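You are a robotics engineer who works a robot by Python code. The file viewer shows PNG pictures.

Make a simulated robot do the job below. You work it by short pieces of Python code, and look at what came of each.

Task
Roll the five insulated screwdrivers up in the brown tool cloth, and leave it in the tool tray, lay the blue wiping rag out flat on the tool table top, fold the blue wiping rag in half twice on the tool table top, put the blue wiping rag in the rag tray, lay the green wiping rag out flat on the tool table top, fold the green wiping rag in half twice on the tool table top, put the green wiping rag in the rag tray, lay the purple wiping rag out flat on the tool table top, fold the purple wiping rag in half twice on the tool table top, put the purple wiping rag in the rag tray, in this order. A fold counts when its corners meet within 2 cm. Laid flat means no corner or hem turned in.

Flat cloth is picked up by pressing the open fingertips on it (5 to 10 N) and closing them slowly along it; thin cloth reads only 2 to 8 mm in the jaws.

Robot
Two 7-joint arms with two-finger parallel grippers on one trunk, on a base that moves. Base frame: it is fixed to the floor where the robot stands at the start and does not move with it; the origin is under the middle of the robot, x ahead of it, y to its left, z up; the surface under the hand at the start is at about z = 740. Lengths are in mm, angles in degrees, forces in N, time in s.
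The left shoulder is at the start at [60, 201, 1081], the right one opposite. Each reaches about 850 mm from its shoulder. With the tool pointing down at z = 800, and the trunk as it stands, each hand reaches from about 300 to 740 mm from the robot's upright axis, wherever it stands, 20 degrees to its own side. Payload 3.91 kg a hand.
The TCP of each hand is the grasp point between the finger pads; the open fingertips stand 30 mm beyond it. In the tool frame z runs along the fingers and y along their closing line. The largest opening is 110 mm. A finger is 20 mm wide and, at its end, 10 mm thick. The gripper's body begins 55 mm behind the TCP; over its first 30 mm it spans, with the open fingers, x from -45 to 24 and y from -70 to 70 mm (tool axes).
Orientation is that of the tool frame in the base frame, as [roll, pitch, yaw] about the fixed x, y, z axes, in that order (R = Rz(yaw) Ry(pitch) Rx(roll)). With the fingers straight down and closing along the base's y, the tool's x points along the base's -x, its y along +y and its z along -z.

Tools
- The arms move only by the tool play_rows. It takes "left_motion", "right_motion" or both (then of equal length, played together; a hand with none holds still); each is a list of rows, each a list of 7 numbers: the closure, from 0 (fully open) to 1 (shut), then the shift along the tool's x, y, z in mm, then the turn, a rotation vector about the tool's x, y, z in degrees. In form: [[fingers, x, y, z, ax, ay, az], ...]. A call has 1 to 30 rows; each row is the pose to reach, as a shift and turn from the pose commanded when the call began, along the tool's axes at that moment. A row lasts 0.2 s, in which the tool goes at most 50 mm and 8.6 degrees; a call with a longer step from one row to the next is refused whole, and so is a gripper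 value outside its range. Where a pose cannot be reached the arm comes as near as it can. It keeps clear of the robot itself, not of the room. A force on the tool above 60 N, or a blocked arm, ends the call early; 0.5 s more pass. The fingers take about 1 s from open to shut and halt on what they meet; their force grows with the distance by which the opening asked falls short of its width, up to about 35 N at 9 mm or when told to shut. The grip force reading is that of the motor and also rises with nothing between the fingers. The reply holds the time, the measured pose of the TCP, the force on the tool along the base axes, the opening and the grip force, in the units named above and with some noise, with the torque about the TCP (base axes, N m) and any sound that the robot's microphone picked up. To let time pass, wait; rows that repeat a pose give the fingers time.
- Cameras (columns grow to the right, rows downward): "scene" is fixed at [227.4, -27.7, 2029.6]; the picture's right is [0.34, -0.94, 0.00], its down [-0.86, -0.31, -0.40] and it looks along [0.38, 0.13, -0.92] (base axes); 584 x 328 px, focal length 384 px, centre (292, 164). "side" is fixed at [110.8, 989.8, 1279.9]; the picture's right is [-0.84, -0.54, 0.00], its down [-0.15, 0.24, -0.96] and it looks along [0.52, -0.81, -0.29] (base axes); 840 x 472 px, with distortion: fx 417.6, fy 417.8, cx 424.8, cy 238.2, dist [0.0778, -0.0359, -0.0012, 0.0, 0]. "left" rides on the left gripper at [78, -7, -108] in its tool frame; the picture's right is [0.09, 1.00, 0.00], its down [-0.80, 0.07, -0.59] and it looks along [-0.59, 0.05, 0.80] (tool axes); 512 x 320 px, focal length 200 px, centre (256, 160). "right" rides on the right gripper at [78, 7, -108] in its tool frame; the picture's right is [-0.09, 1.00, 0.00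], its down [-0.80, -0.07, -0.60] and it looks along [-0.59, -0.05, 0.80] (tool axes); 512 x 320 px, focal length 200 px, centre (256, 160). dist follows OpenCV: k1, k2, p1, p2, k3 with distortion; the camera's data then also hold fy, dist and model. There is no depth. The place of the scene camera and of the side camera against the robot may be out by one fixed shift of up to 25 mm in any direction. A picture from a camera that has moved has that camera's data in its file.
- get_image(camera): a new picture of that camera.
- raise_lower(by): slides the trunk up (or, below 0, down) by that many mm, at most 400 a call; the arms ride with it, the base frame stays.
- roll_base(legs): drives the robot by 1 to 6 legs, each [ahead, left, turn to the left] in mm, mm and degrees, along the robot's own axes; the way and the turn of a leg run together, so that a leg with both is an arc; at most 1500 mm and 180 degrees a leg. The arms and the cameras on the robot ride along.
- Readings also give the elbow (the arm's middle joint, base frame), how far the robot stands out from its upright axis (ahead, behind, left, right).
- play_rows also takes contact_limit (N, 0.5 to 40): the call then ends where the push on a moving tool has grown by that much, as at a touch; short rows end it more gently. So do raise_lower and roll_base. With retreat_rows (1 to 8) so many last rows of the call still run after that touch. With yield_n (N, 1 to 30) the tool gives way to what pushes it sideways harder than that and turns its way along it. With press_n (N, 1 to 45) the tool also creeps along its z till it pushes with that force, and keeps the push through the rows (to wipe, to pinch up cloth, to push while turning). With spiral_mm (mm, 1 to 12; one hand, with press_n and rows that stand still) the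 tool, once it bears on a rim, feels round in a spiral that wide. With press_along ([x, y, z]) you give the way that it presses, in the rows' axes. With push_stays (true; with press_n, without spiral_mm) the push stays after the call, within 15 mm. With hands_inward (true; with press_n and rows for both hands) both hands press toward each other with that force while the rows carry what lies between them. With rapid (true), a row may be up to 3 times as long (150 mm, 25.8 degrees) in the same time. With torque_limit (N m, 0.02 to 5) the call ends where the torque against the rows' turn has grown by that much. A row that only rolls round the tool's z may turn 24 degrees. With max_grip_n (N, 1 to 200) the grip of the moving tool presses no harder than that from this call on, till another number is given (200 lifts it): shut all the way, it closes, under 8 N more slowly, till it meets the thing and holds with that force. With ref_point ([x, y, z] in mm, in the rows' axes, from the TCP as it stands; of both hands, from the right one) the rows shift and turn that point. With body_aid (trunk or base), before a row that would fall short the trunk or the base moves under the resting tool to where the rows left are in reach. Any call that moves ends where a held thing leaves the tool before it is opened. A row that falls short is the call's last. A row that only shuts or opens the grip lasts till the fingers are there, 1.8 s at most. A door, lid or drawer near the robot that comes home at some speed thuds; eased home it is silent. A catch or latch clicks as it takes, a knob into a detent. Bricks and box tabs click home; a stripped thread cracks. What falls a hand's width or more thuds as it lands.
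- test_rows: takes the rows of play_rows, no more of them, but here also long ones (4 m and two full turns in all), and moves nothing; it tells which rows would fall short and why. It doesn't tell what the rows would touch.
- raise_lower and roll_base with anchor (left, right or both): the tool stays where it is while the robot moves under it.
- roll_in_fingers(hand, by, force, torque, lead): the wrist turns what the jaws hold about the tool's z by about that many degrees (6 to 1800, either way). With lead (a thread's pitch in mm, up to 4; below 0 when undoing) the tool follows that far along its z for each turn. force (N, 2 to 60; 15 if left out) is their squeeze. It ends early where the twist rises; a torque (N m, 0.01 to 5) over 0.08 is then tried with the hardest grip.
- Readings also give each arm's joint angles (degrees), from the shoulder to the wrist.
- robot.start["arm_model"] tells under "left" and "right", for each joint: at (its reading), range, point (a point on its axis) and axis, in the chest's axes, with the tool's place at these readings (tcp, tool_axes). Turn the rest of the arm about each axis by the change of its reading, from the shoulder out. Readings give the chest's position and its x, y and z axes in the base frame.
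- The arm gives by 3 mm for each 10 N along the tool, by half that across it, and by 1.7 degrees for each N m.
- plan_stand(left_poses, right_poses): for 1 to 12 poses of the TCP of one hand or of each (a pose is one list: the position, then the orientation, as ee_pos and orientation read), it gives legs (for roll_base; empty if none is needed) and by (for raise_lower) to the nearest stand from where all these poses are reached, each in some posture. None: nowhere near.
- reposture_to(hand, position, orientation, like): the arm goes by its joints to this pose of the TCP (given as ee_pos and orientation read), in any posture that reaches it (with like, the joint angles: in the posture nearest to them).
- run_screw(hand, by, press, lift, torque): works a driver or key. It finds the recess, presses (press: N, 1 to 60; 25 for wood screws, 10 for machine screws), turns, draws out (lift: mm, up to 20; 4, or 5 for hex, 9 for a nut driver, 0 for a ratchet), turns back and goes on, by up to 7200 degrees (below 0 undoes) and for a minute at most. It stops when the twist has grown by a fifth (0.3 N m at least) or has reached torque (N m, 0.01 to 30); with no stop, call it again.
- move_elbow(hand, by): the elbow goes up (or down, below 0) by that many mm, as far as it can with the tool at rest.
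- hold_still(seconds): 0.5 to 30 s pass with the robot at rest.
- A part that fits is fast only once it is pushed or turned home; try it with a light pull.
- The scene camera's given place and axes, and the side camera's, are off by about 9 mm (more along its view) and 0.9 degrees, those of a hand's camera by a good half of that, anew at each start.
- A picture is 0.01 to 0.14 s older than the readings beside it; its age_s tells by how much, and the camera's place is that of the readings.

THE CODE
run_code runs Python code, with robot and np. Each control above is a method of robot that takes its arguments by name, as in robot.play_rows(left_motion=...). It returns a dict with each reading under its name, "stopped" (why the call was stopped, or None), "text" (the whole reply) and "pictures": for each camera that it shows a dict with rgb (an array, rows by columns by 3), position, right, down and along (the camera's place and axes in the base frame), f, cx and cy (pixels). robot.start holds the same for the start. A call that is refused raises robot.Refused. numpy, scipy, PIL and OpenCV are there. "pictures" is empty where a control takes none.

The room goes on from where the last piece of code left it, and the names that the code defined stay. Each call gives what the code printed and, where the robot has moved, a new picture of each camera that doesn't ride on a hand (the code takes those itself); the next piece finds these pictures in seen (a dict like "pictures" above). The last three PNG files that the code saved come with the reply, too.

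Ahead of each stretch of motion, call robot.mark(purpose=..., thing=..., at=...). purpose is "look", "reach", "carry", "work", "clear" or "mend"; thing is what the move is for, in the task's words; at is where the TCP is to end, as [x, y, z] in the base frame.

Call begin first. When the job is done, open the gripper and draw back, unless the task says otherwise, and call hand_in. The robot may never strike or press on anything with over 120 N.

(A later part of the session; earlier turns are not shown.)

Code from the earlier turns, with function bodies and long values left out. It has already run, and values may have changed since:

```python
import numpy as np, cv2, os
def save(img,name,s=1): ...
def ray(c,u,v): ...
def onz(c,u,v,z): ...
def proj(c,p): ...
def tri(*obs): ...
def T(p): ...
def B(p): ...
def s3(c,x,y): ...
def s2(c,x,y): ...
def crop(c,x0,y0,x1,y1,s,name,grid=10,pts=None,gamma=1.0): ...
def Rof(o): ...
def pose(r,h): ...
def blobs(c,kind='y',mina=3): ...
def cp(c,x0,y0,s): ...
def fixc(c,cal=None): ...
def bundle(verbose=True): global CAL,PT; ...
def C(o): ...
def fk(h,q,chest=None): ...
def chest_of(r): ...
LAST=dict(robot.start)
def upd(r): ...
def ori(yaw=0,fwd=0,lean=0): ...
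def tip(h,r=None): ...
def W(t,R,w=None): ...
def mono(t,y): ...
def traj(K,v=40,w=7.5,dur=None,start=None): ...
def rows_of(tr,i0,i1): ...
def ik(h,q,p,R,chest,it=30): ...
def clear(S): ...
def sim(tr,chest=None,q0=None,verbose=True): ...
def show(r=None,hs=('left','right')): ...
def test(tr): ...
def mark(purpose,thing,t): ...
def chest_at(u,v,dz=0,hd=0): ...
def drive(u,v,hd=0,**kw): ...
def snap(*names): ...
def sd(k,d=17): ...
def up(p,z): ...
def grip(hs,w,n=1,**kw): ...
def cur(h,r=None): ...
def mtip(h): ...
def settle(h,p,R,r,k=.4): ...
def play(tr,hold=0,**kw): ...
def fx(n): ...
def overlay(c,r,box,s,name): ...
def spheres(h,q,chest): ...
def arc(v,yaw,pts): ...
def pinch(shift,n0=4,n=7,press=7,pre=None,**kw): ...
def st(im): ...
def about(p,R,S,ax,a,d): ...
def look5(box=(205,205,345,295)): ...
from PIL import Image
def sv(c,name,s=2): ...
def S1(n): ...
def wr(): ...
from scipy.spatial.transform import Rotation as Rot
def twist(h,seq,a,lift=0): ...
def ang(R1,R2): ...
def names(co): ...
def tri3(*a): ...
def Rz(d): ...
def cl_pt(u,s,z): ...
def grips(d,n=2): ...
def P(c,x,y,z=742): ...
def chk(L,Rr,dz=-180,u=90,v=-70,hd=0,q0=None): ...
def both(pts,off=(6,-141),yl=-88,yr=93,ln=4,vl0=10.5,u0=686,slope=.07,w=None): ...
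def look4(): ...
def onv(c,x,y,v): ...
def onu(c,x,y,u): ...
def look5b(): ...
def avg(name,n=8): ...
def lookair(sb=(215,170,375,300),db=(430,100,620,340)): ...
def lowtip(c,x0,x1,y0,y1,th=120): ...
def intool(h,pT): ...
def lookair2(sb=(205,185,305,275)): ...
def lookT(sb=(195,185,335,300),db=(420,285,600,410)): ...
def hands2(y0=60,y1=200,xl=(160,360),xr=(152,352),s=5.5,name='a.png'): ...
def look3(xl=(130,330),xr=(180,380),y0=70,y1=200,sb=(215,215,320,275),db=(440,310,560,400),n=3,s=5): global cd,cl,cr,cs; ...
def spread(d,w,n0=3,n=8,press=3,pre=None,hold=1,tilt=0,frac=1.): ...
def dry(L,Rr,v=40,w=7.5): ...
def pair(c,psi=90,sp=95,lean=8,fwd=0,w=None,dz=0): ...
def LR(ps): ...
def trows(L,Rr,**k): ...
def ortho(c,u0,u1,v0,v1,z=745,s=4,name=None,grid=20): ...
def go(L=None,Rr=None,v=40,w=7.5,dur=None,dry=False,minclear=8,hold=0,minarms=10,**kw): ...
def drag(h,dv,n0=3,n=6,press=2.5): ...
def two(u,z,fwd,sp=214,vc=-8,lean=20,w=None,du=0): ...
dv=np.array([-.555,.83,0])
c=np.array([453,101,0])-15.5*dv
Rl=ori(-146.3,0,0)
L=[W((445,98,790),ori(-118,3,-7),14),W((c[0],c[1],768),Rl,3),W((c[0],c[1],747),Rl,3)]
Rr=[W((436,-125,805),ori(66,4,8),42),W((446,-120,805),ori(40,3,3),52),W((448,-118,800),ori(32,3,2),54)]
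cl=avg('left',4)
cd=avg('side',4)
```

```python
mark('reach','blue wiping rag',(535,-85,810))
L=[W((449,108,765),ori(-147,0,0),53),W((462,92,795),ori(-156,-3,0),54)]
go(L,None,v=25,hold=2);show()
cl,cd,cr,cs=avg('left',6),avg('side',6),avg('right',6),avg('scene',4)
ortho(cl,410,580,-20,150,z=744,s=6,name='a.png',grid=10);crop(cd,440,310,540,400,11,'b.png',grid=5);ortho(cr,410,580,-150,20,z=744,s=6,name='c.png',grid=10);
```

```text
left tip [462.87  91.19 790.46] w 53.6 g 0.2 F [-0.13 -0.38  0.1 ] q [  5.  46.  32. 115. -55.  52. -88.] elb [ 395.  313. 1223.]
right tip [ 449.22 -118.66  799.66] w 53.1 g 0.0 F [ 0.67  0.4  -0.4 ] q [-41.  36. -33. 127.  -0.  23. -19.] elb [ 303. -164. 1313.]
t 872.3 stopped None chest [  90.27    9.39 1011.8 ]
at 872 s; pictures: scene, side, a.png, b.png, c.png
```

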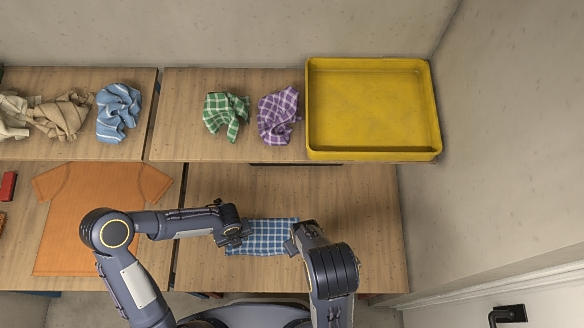

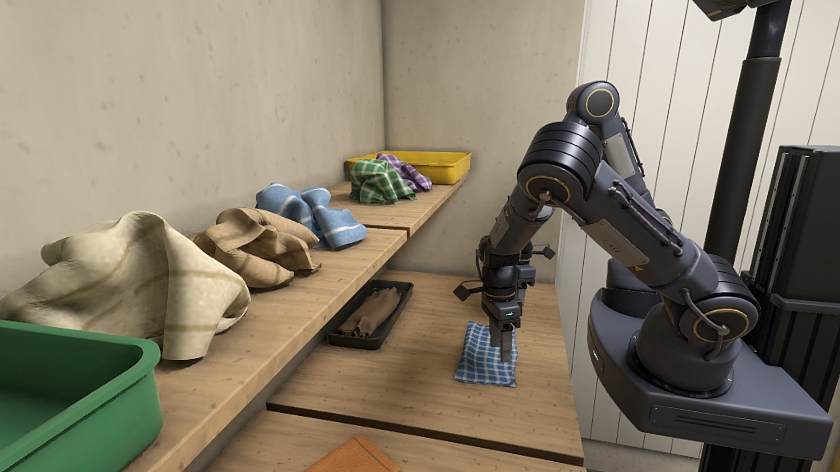

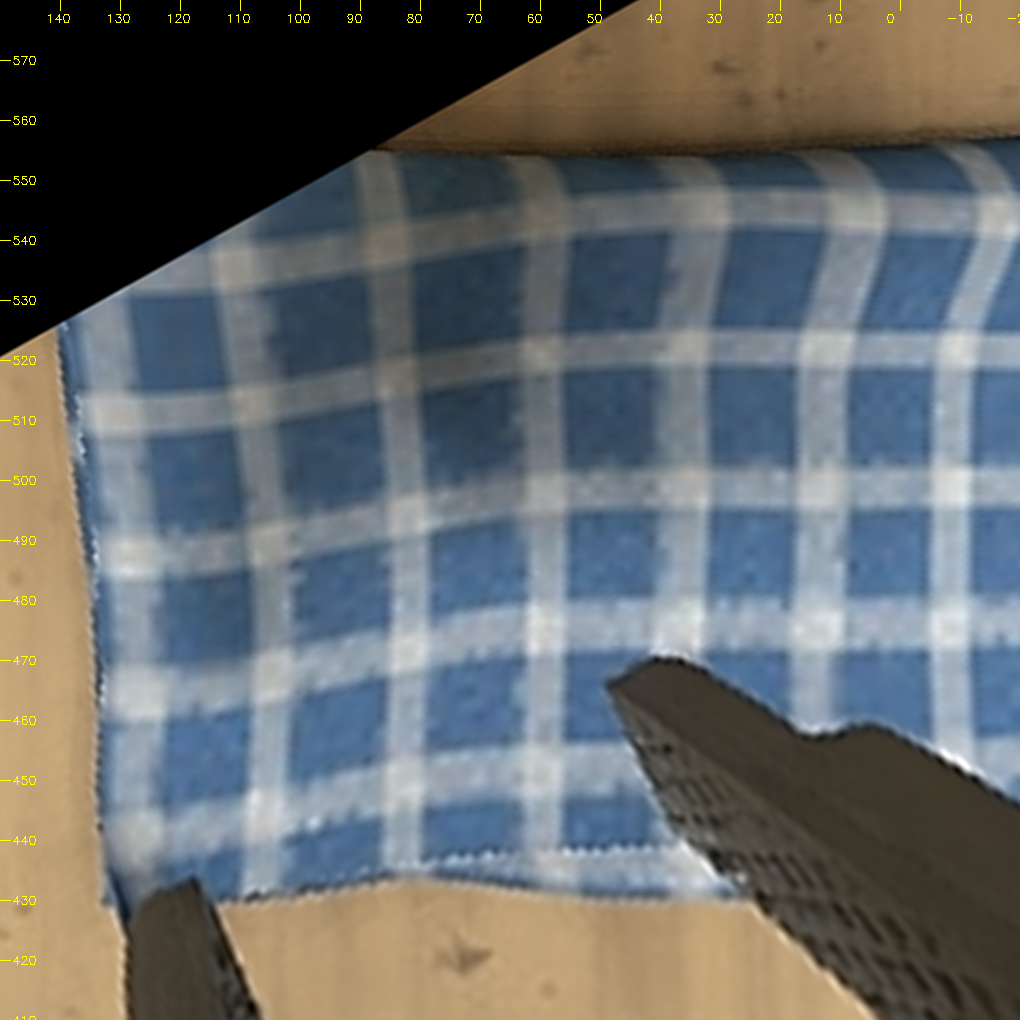

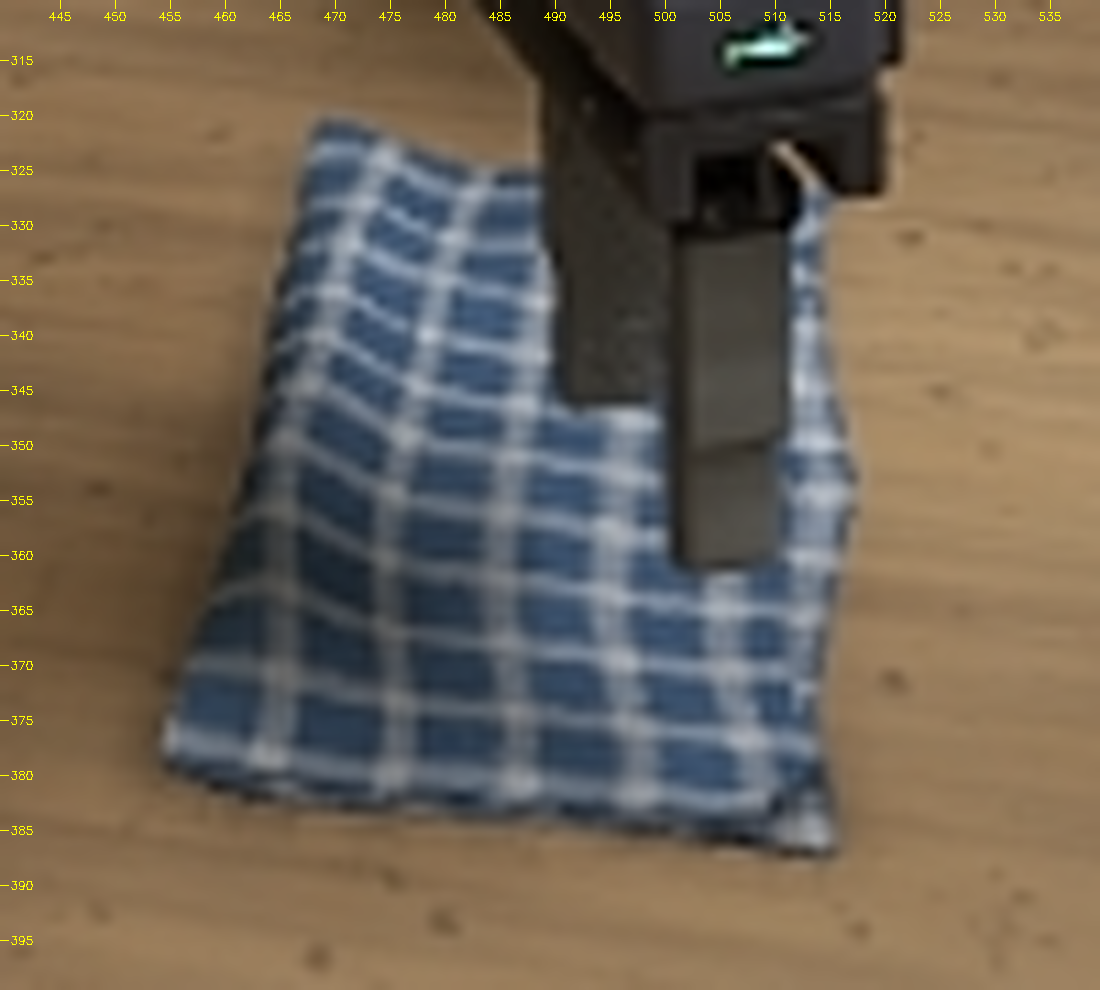

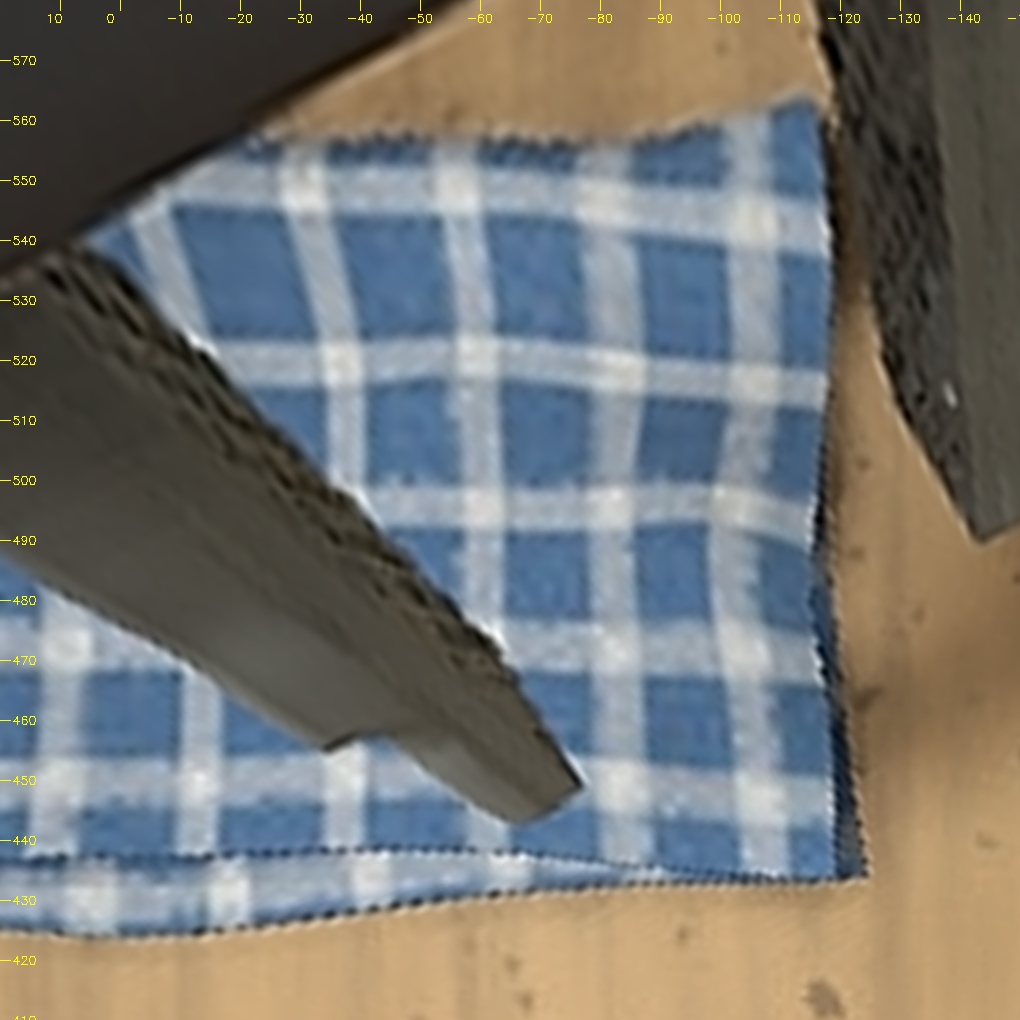

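```python
def pr2(c,psi=0,sp=89,ll=12,lr=5,fwd=0,w=None,dzl=0,dzr=0,dvl=0):
    """as pair, with separate leans; dvl shifts the left tip along the travel direction (+v when psi=0)"""
    Q=Rz(psi-90);c=np.array(c,float);d=Q@np.array([0,sp/2,0]);wl,wr=(w if hasattr(w,'__len__') else (w,w))
    f=Rot.from_euler('y',-fwd,degrees=True).as_matrix();t=Q@np.array([-1.,0,0])*dvl
    return W(c+d+t/2+[0,0,dzl],Q@f@ori(-90,0,-ll),wl),W(c-d-t/2+[0,0,dzr],Q@f@ori(90,0,lr),wr)
psi=1.5
ps=[(W((520,20,805),ori(-170,-9,0),54),W((447,-105,800),ori(14,4,1),54)),pr2((495.5,-76,785),psi,92,w=53),pr2((495.5,-82,750),psi,w=52,dzl=2,dzr=-2)]
L,Rr=LR(ps);dry(L,Rr,v=28);trows(L,Rr,v=28)
# whole fold arc for clearance
L2,R2=LR(ps+[pr2((495,-30,790),psi),pr2((493,15,803),psi),pr2((491,74,750),psi)]);dry(L2,R2,v=28)
```

```text
sim left rows 10 clear (26, 'fore-shelf', 6) ikerr 0.3 q [ -11.   76.   37.   71.  -50.   72. -117.] elbow [ 471.  181. 1107.]
 sim right rows 10 clear (88, 'body-table', 10) ikerr 0.3 q [-45.  50. -32. 125.  16.  14.   5.] elbow [ 332.  -92. 1278.]
 arms (37, 'body/body', 6)
every row is in reach
 sim left rows 17 clear (21, 'fore-shelf', 13) ikerr 0.3 q [   9.   63.   36.   91.  -53.   66. -125.] elbow [ 446.  307. 1138.]
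 sim right rows 17 clear (90, 'body-table', 17) ikerr 0.3 q [-66.  63. -31. 108.  23.  27.  23.] elbow [ 273.   13. 1250.]
 arms (38, 'body/body', 6)
at 872 s; pictures: scene, side
```

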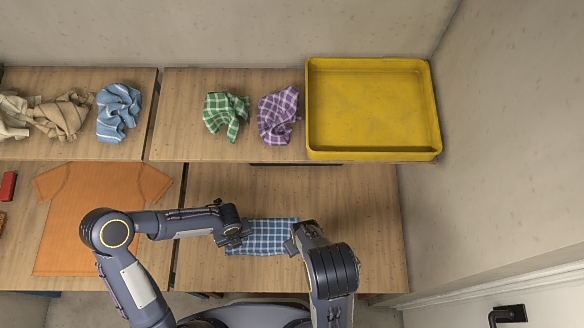

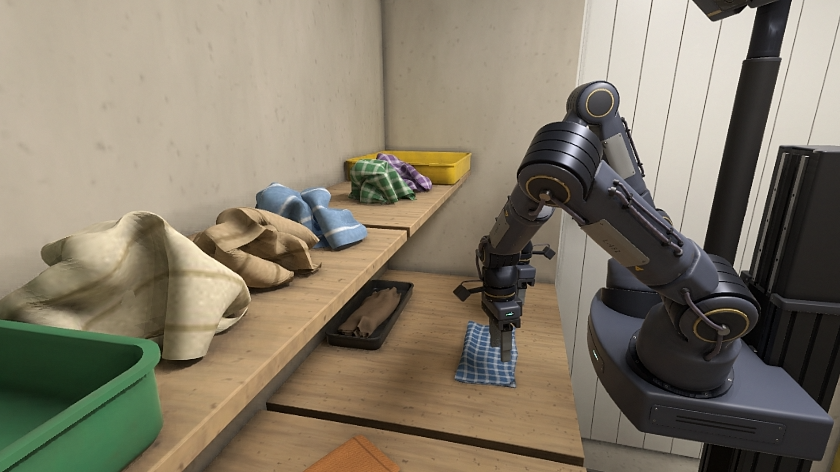

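```python
go(L,Rr,v=28,hold=1);show()
look3(xl=(150,370),xr=(140,360),y0=80,y1=190,s=5.2,sb=(215,195,320,270),db=(430,290,550,400))
```

```text
left tip [541.63 -80.45 753.05] w 52.7 g 0.0 F [-1.05 -0.26 -0.3 ] q [ -11.   76.   37.   72.  -50.   72. -116.] elb [ 472.  181. 1109.]
right tip [450.71 -83.21 747.91] w 53.1 g 0.1 F [ 0.06 -0.13 -0.1 ] q [-45.  50. -32. 125.  15.  13.   5.] elb [ 334.  -94. 1277.]
t 875.1 stopped None chest [  91.36   10.07 1011.1 ]
at 875 s; pictures: scene, side, a.png, b.png, c.png
```

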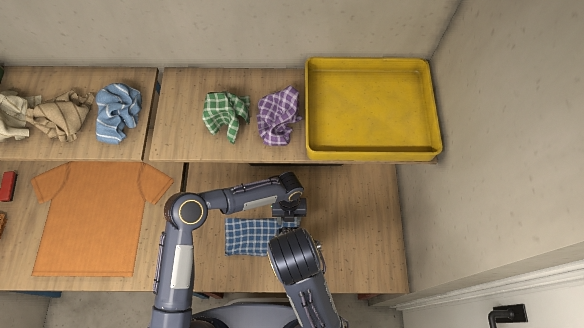

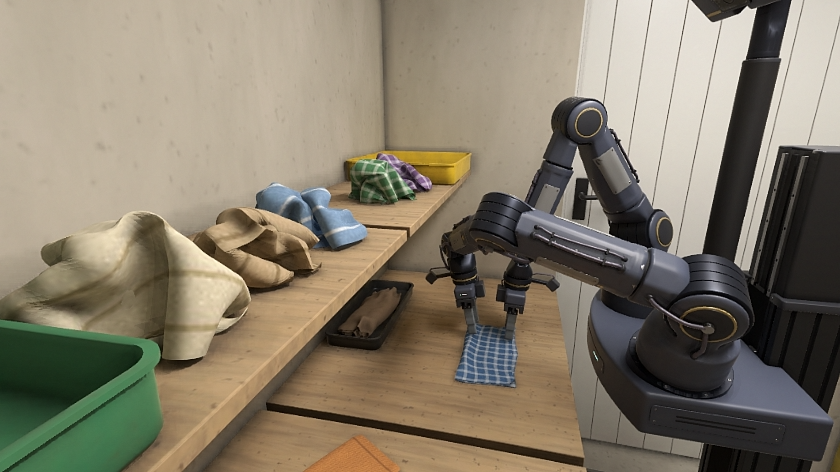

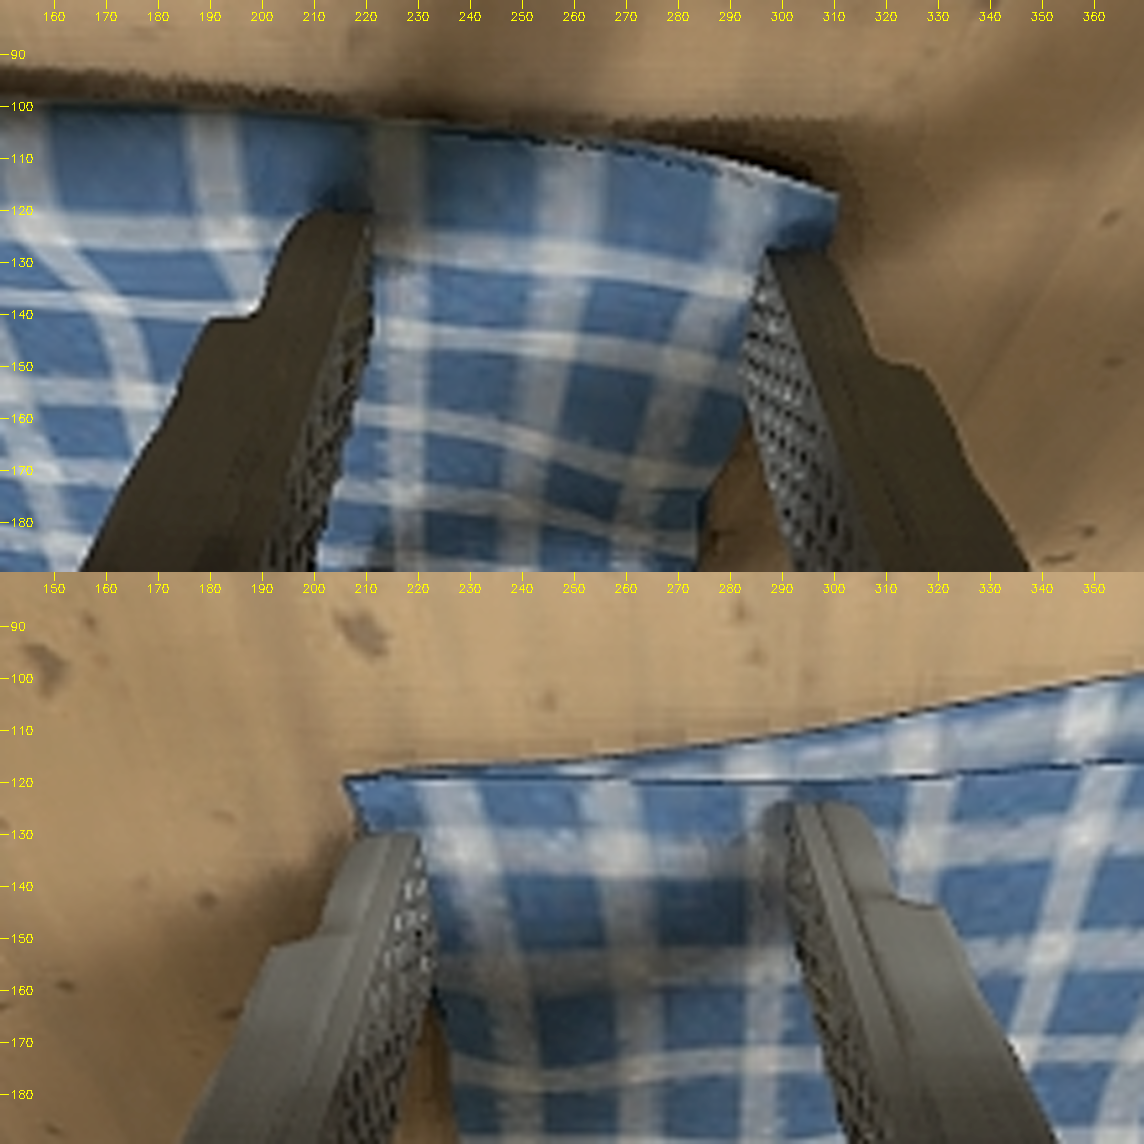

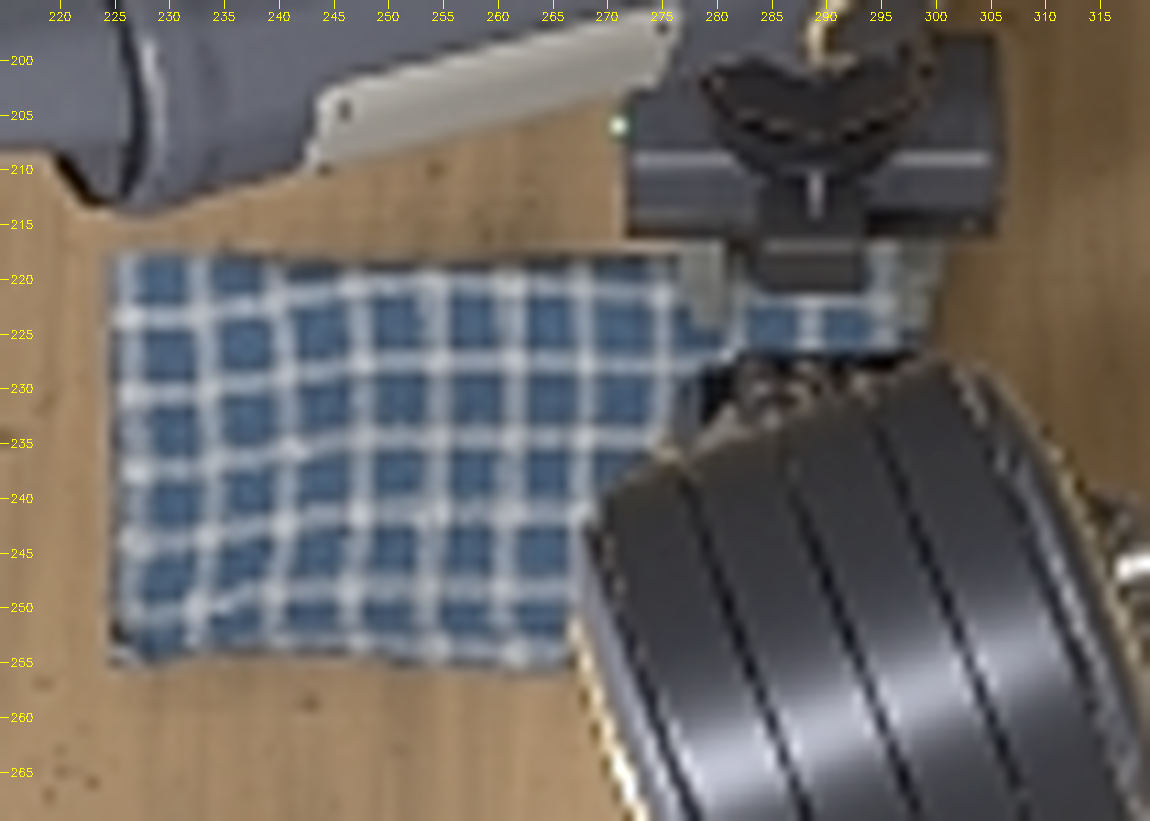

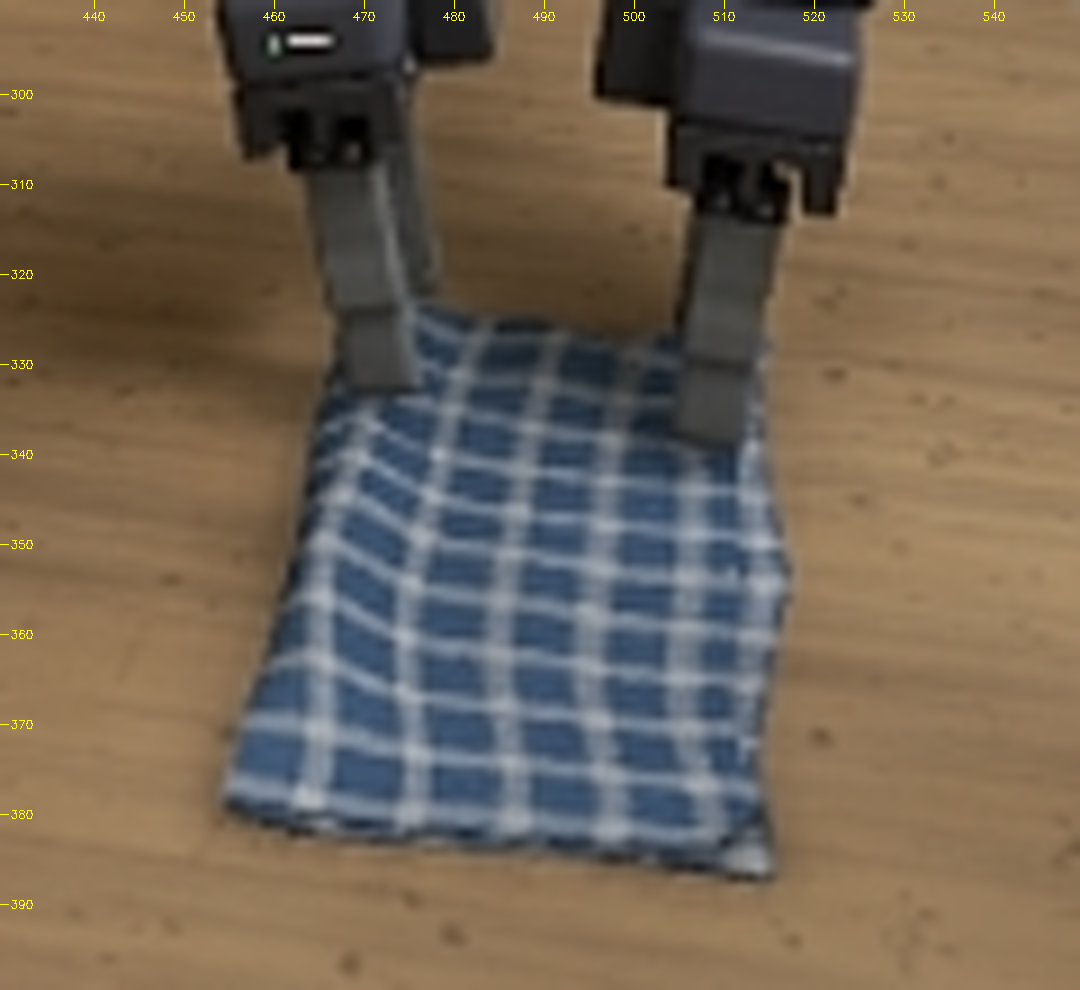

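```python
mark('work','blue wiping rag',(495,-60,774))
r=pinch({'left':[-.5,21,0],'right':[-.5,21,0]},pre={'left':[-1,1,0],'right':[1,1,0]},n0=6,n=13,press=8.5);show()
look3(xl=(150,370),xr=(140,360),y0=80,y1=190,s=5.2,sb=(215,195,320,270),db=(430,290,550,400))
```

```text
left tip [535.38 -60.77 744.58] w 4.3 g 35.0 F [-1.55 -3.16  7.8 ] q [  -8.   75.   36.   76.  -51.   69. -117.] elb [ 474.  196. 1109.]
right tip [452.02 -61.62 742.71] w 11.1 g 34.5 F [ 1.88 -2.47  8.8 ] q [-48.  53. -31. 123.  17.  14.   8.] elb [ 332.  -73. 1274.]
t 879.4 stopped None chest [  90.91   10.01 1011.2 ]
at 879 s; pictures: scene, side, a.png, b.png, c.png
```

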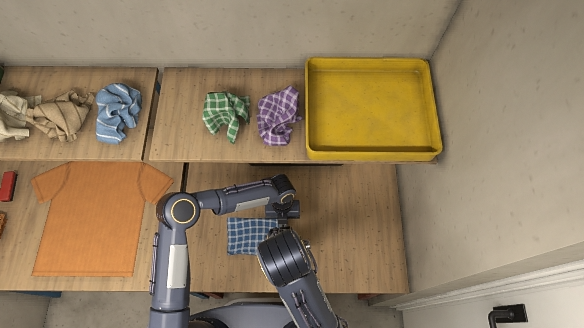

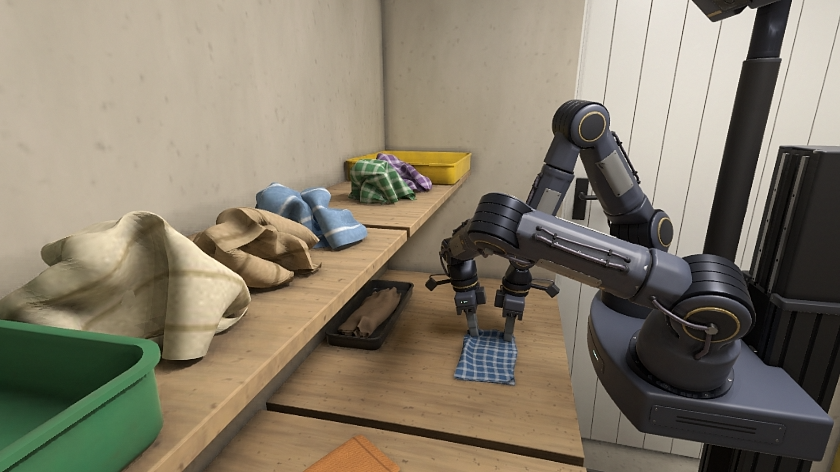

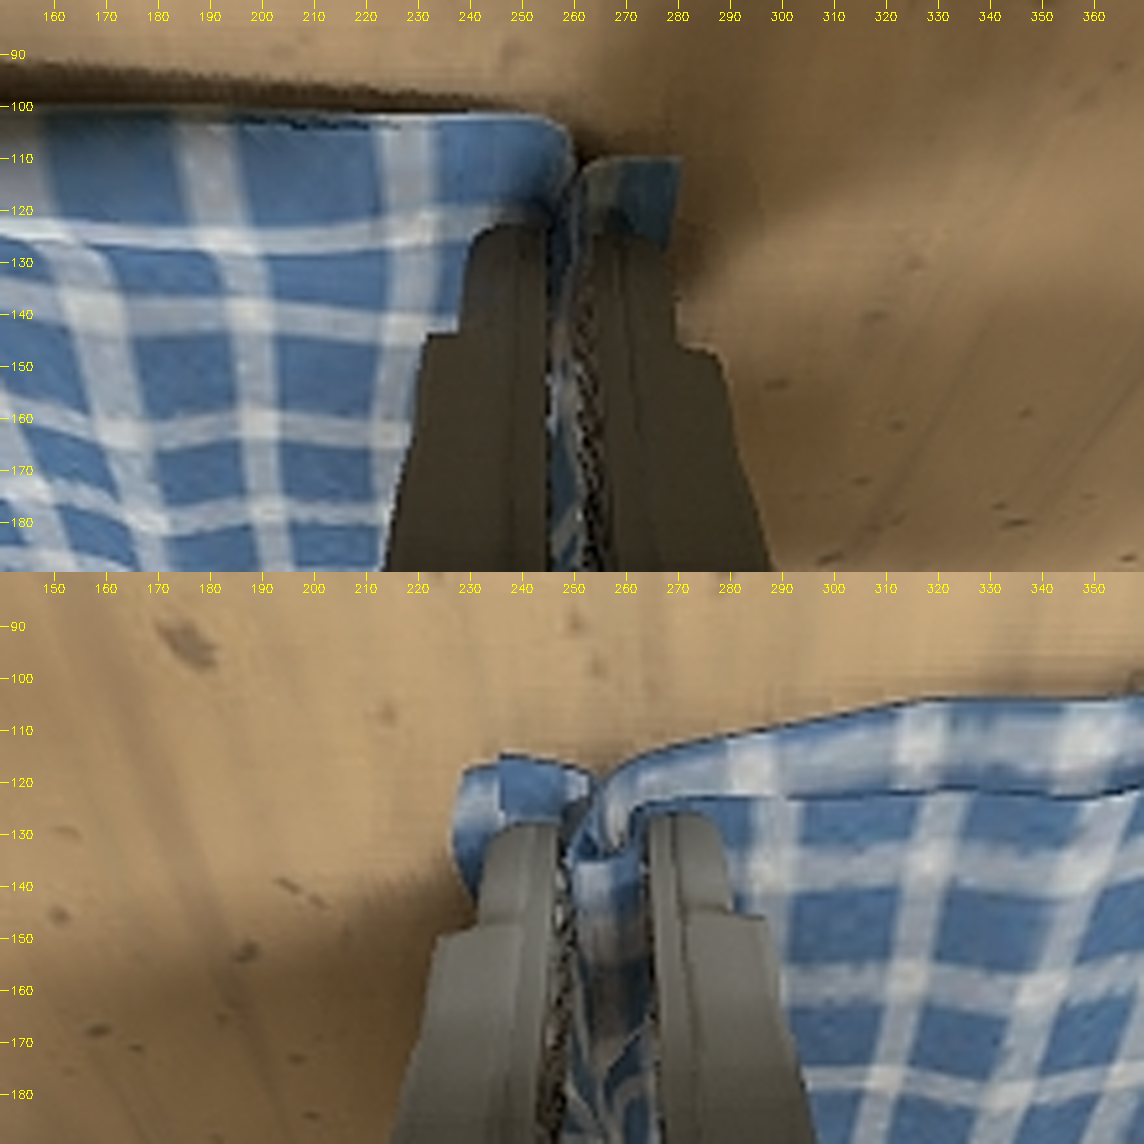

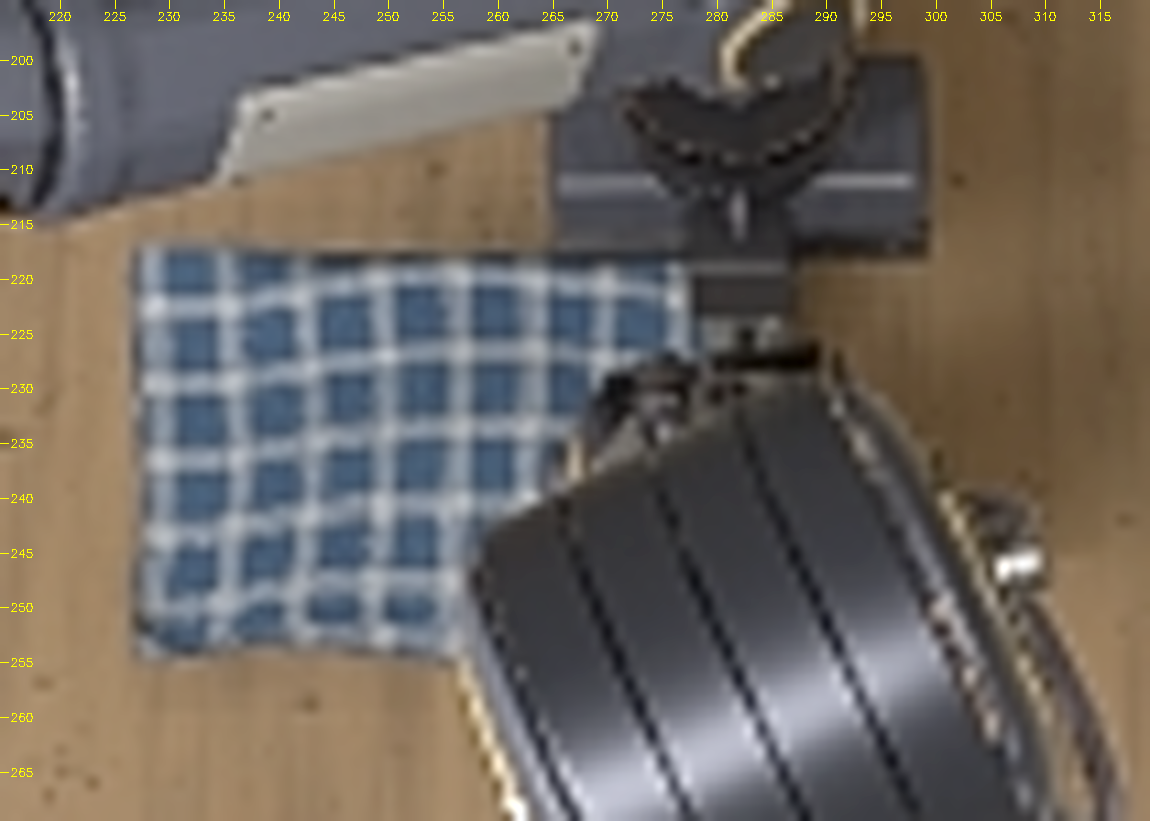

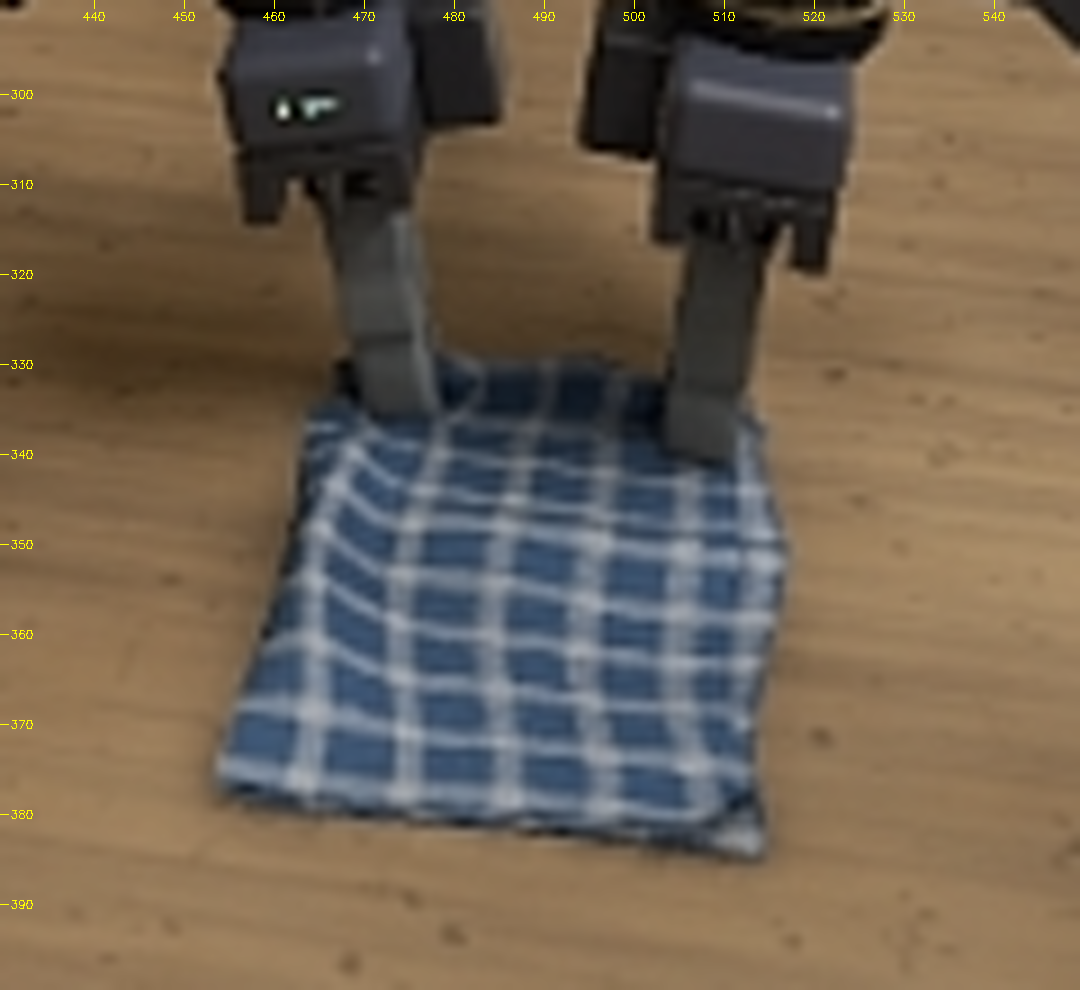

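```python
mark('work','blue wiping rag',(490,66,780))
ps=[pr2((493.7,-57,758),1.5,83.5,dzl=1,dzr=-1),pr2((493,-35,785),2,83),pr2((491.5,2,796),2.5,83,dvl=2)]
L,Rr=LR(ps);dry(L,Rr,v=16)
go(L,Rr,v=16,hold=1);show()
look3(xl=(110,350),xr=(160,400),y0=60,y1=190,s=4.6,sb=(215,195,320,270),db=(430,290,550,400))
```

```text
sim left rows 7 clear (27, 'fore-shelf', 7) ikerr 0.3 q [  -1.   64.   39.   85.  -48.   71. -119.] elbow [ 452.  261. 1153.]
 sim right rows 7 clear (83, 'body-table', 0) ikerr 0.2 q [-63.  50. -36. 118.  17.  28.  17.] elbow [ 269.  -50. 1293.]
 arms (32, 'body/body', 4)
left tip [531.96   3.72 792.12] w 4.3 g 35.0 F [-1.49 -0.32  0.2 ] q [  -2.   64.   38.   85.  -49.   71. -119.] elb [ 453.  255. 1154.]
right tip [448.65  -0.82 793.51] w 11.0 g 35.2 F [ 0.9   0.74 -0.6 ] q [-62.  50. -35. 118.  17.  26.  17.] elb [ 270.  -50. 1295.]
t 881.9 stopped None chest [  91.33   10.29 1011.1 ]
at 882 s; pictures: scene, side, a.png, b.png, c.png
```

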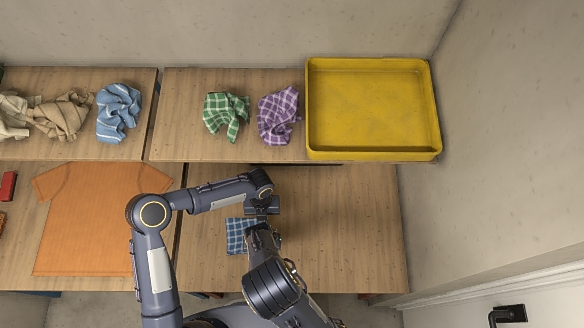

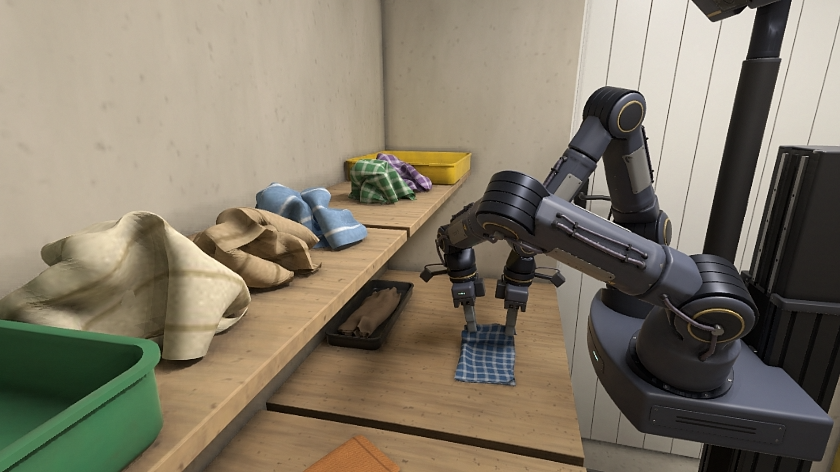

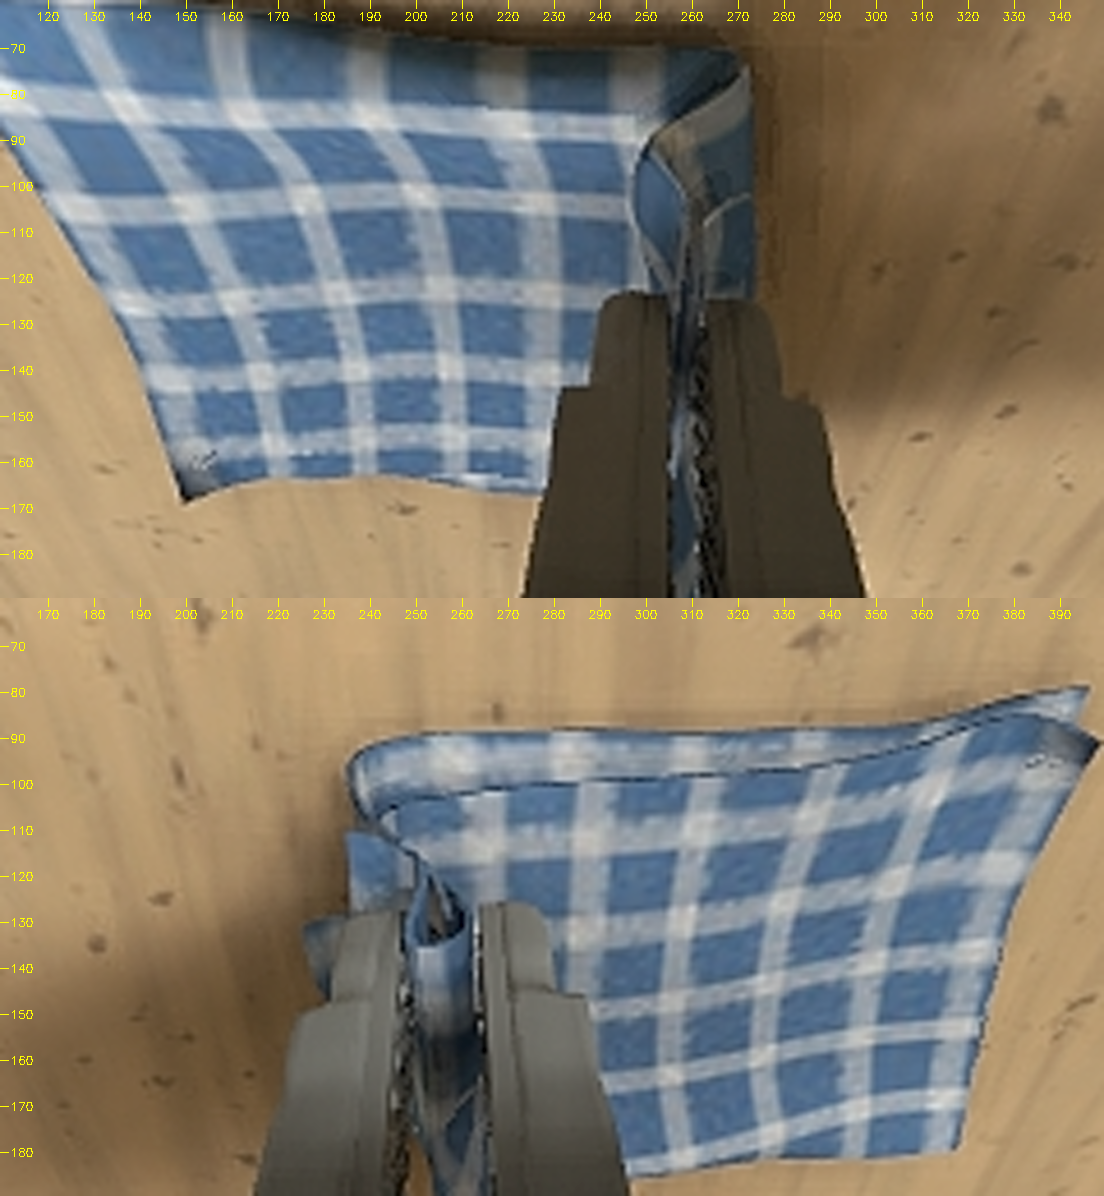

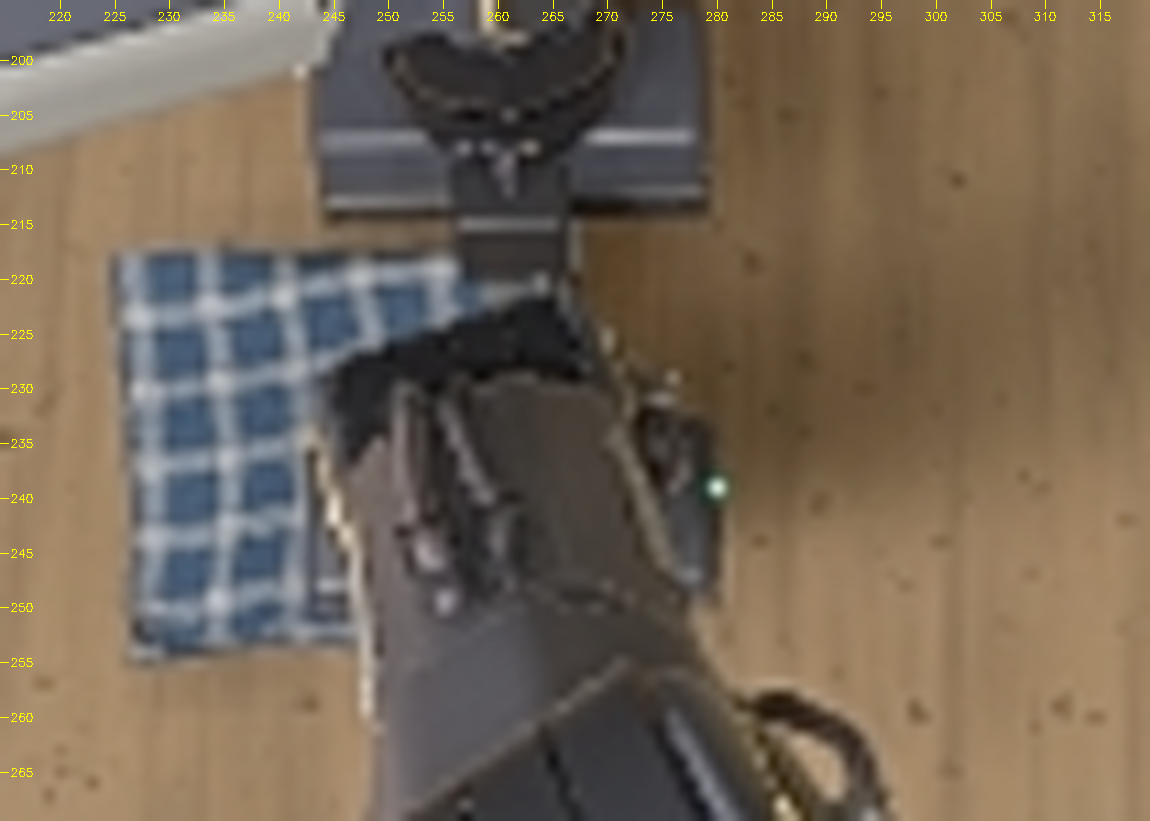

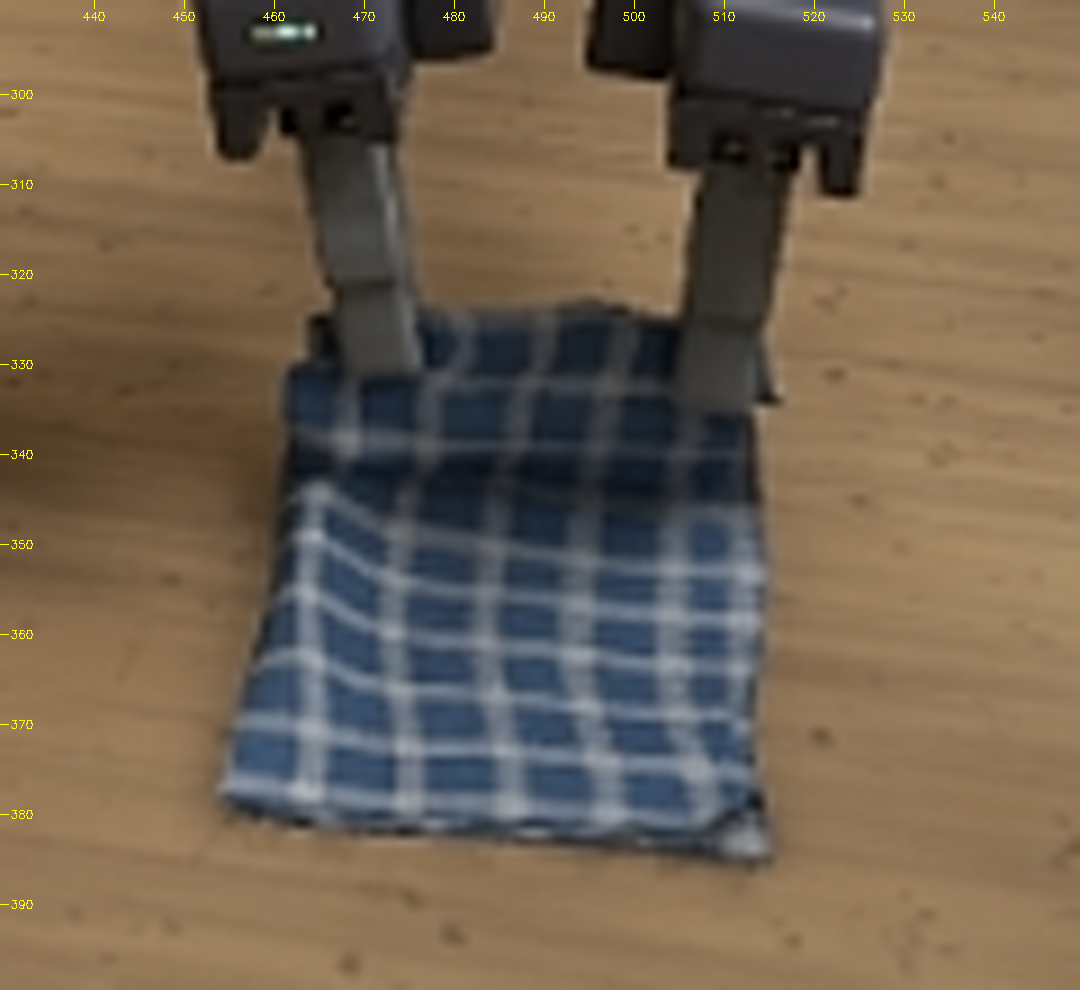

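```python
import inspect
print(tip('left'),tip('right'))
```

```text
[532.54   4.37 794.45] [449.51  -0.81 795.01]
at 882 s; pictures: none, as the robot has not moved
```

```python
look3()
print(P(cr,396,79,743),P(cr,398,91,748))
Image.fromarray(np.hstack([cv2.resize(cl['rgb'],None,fx=1.5,fy=1.5),cv2.resize(cr['rgb'],None,fx=1.5,fy=1.5)])).save('a.png')
```

```text
[423.2 124.  743. ] [432.1 126.9 748. ]
at 882 s; pictures: b.png, c.png, a.png
```

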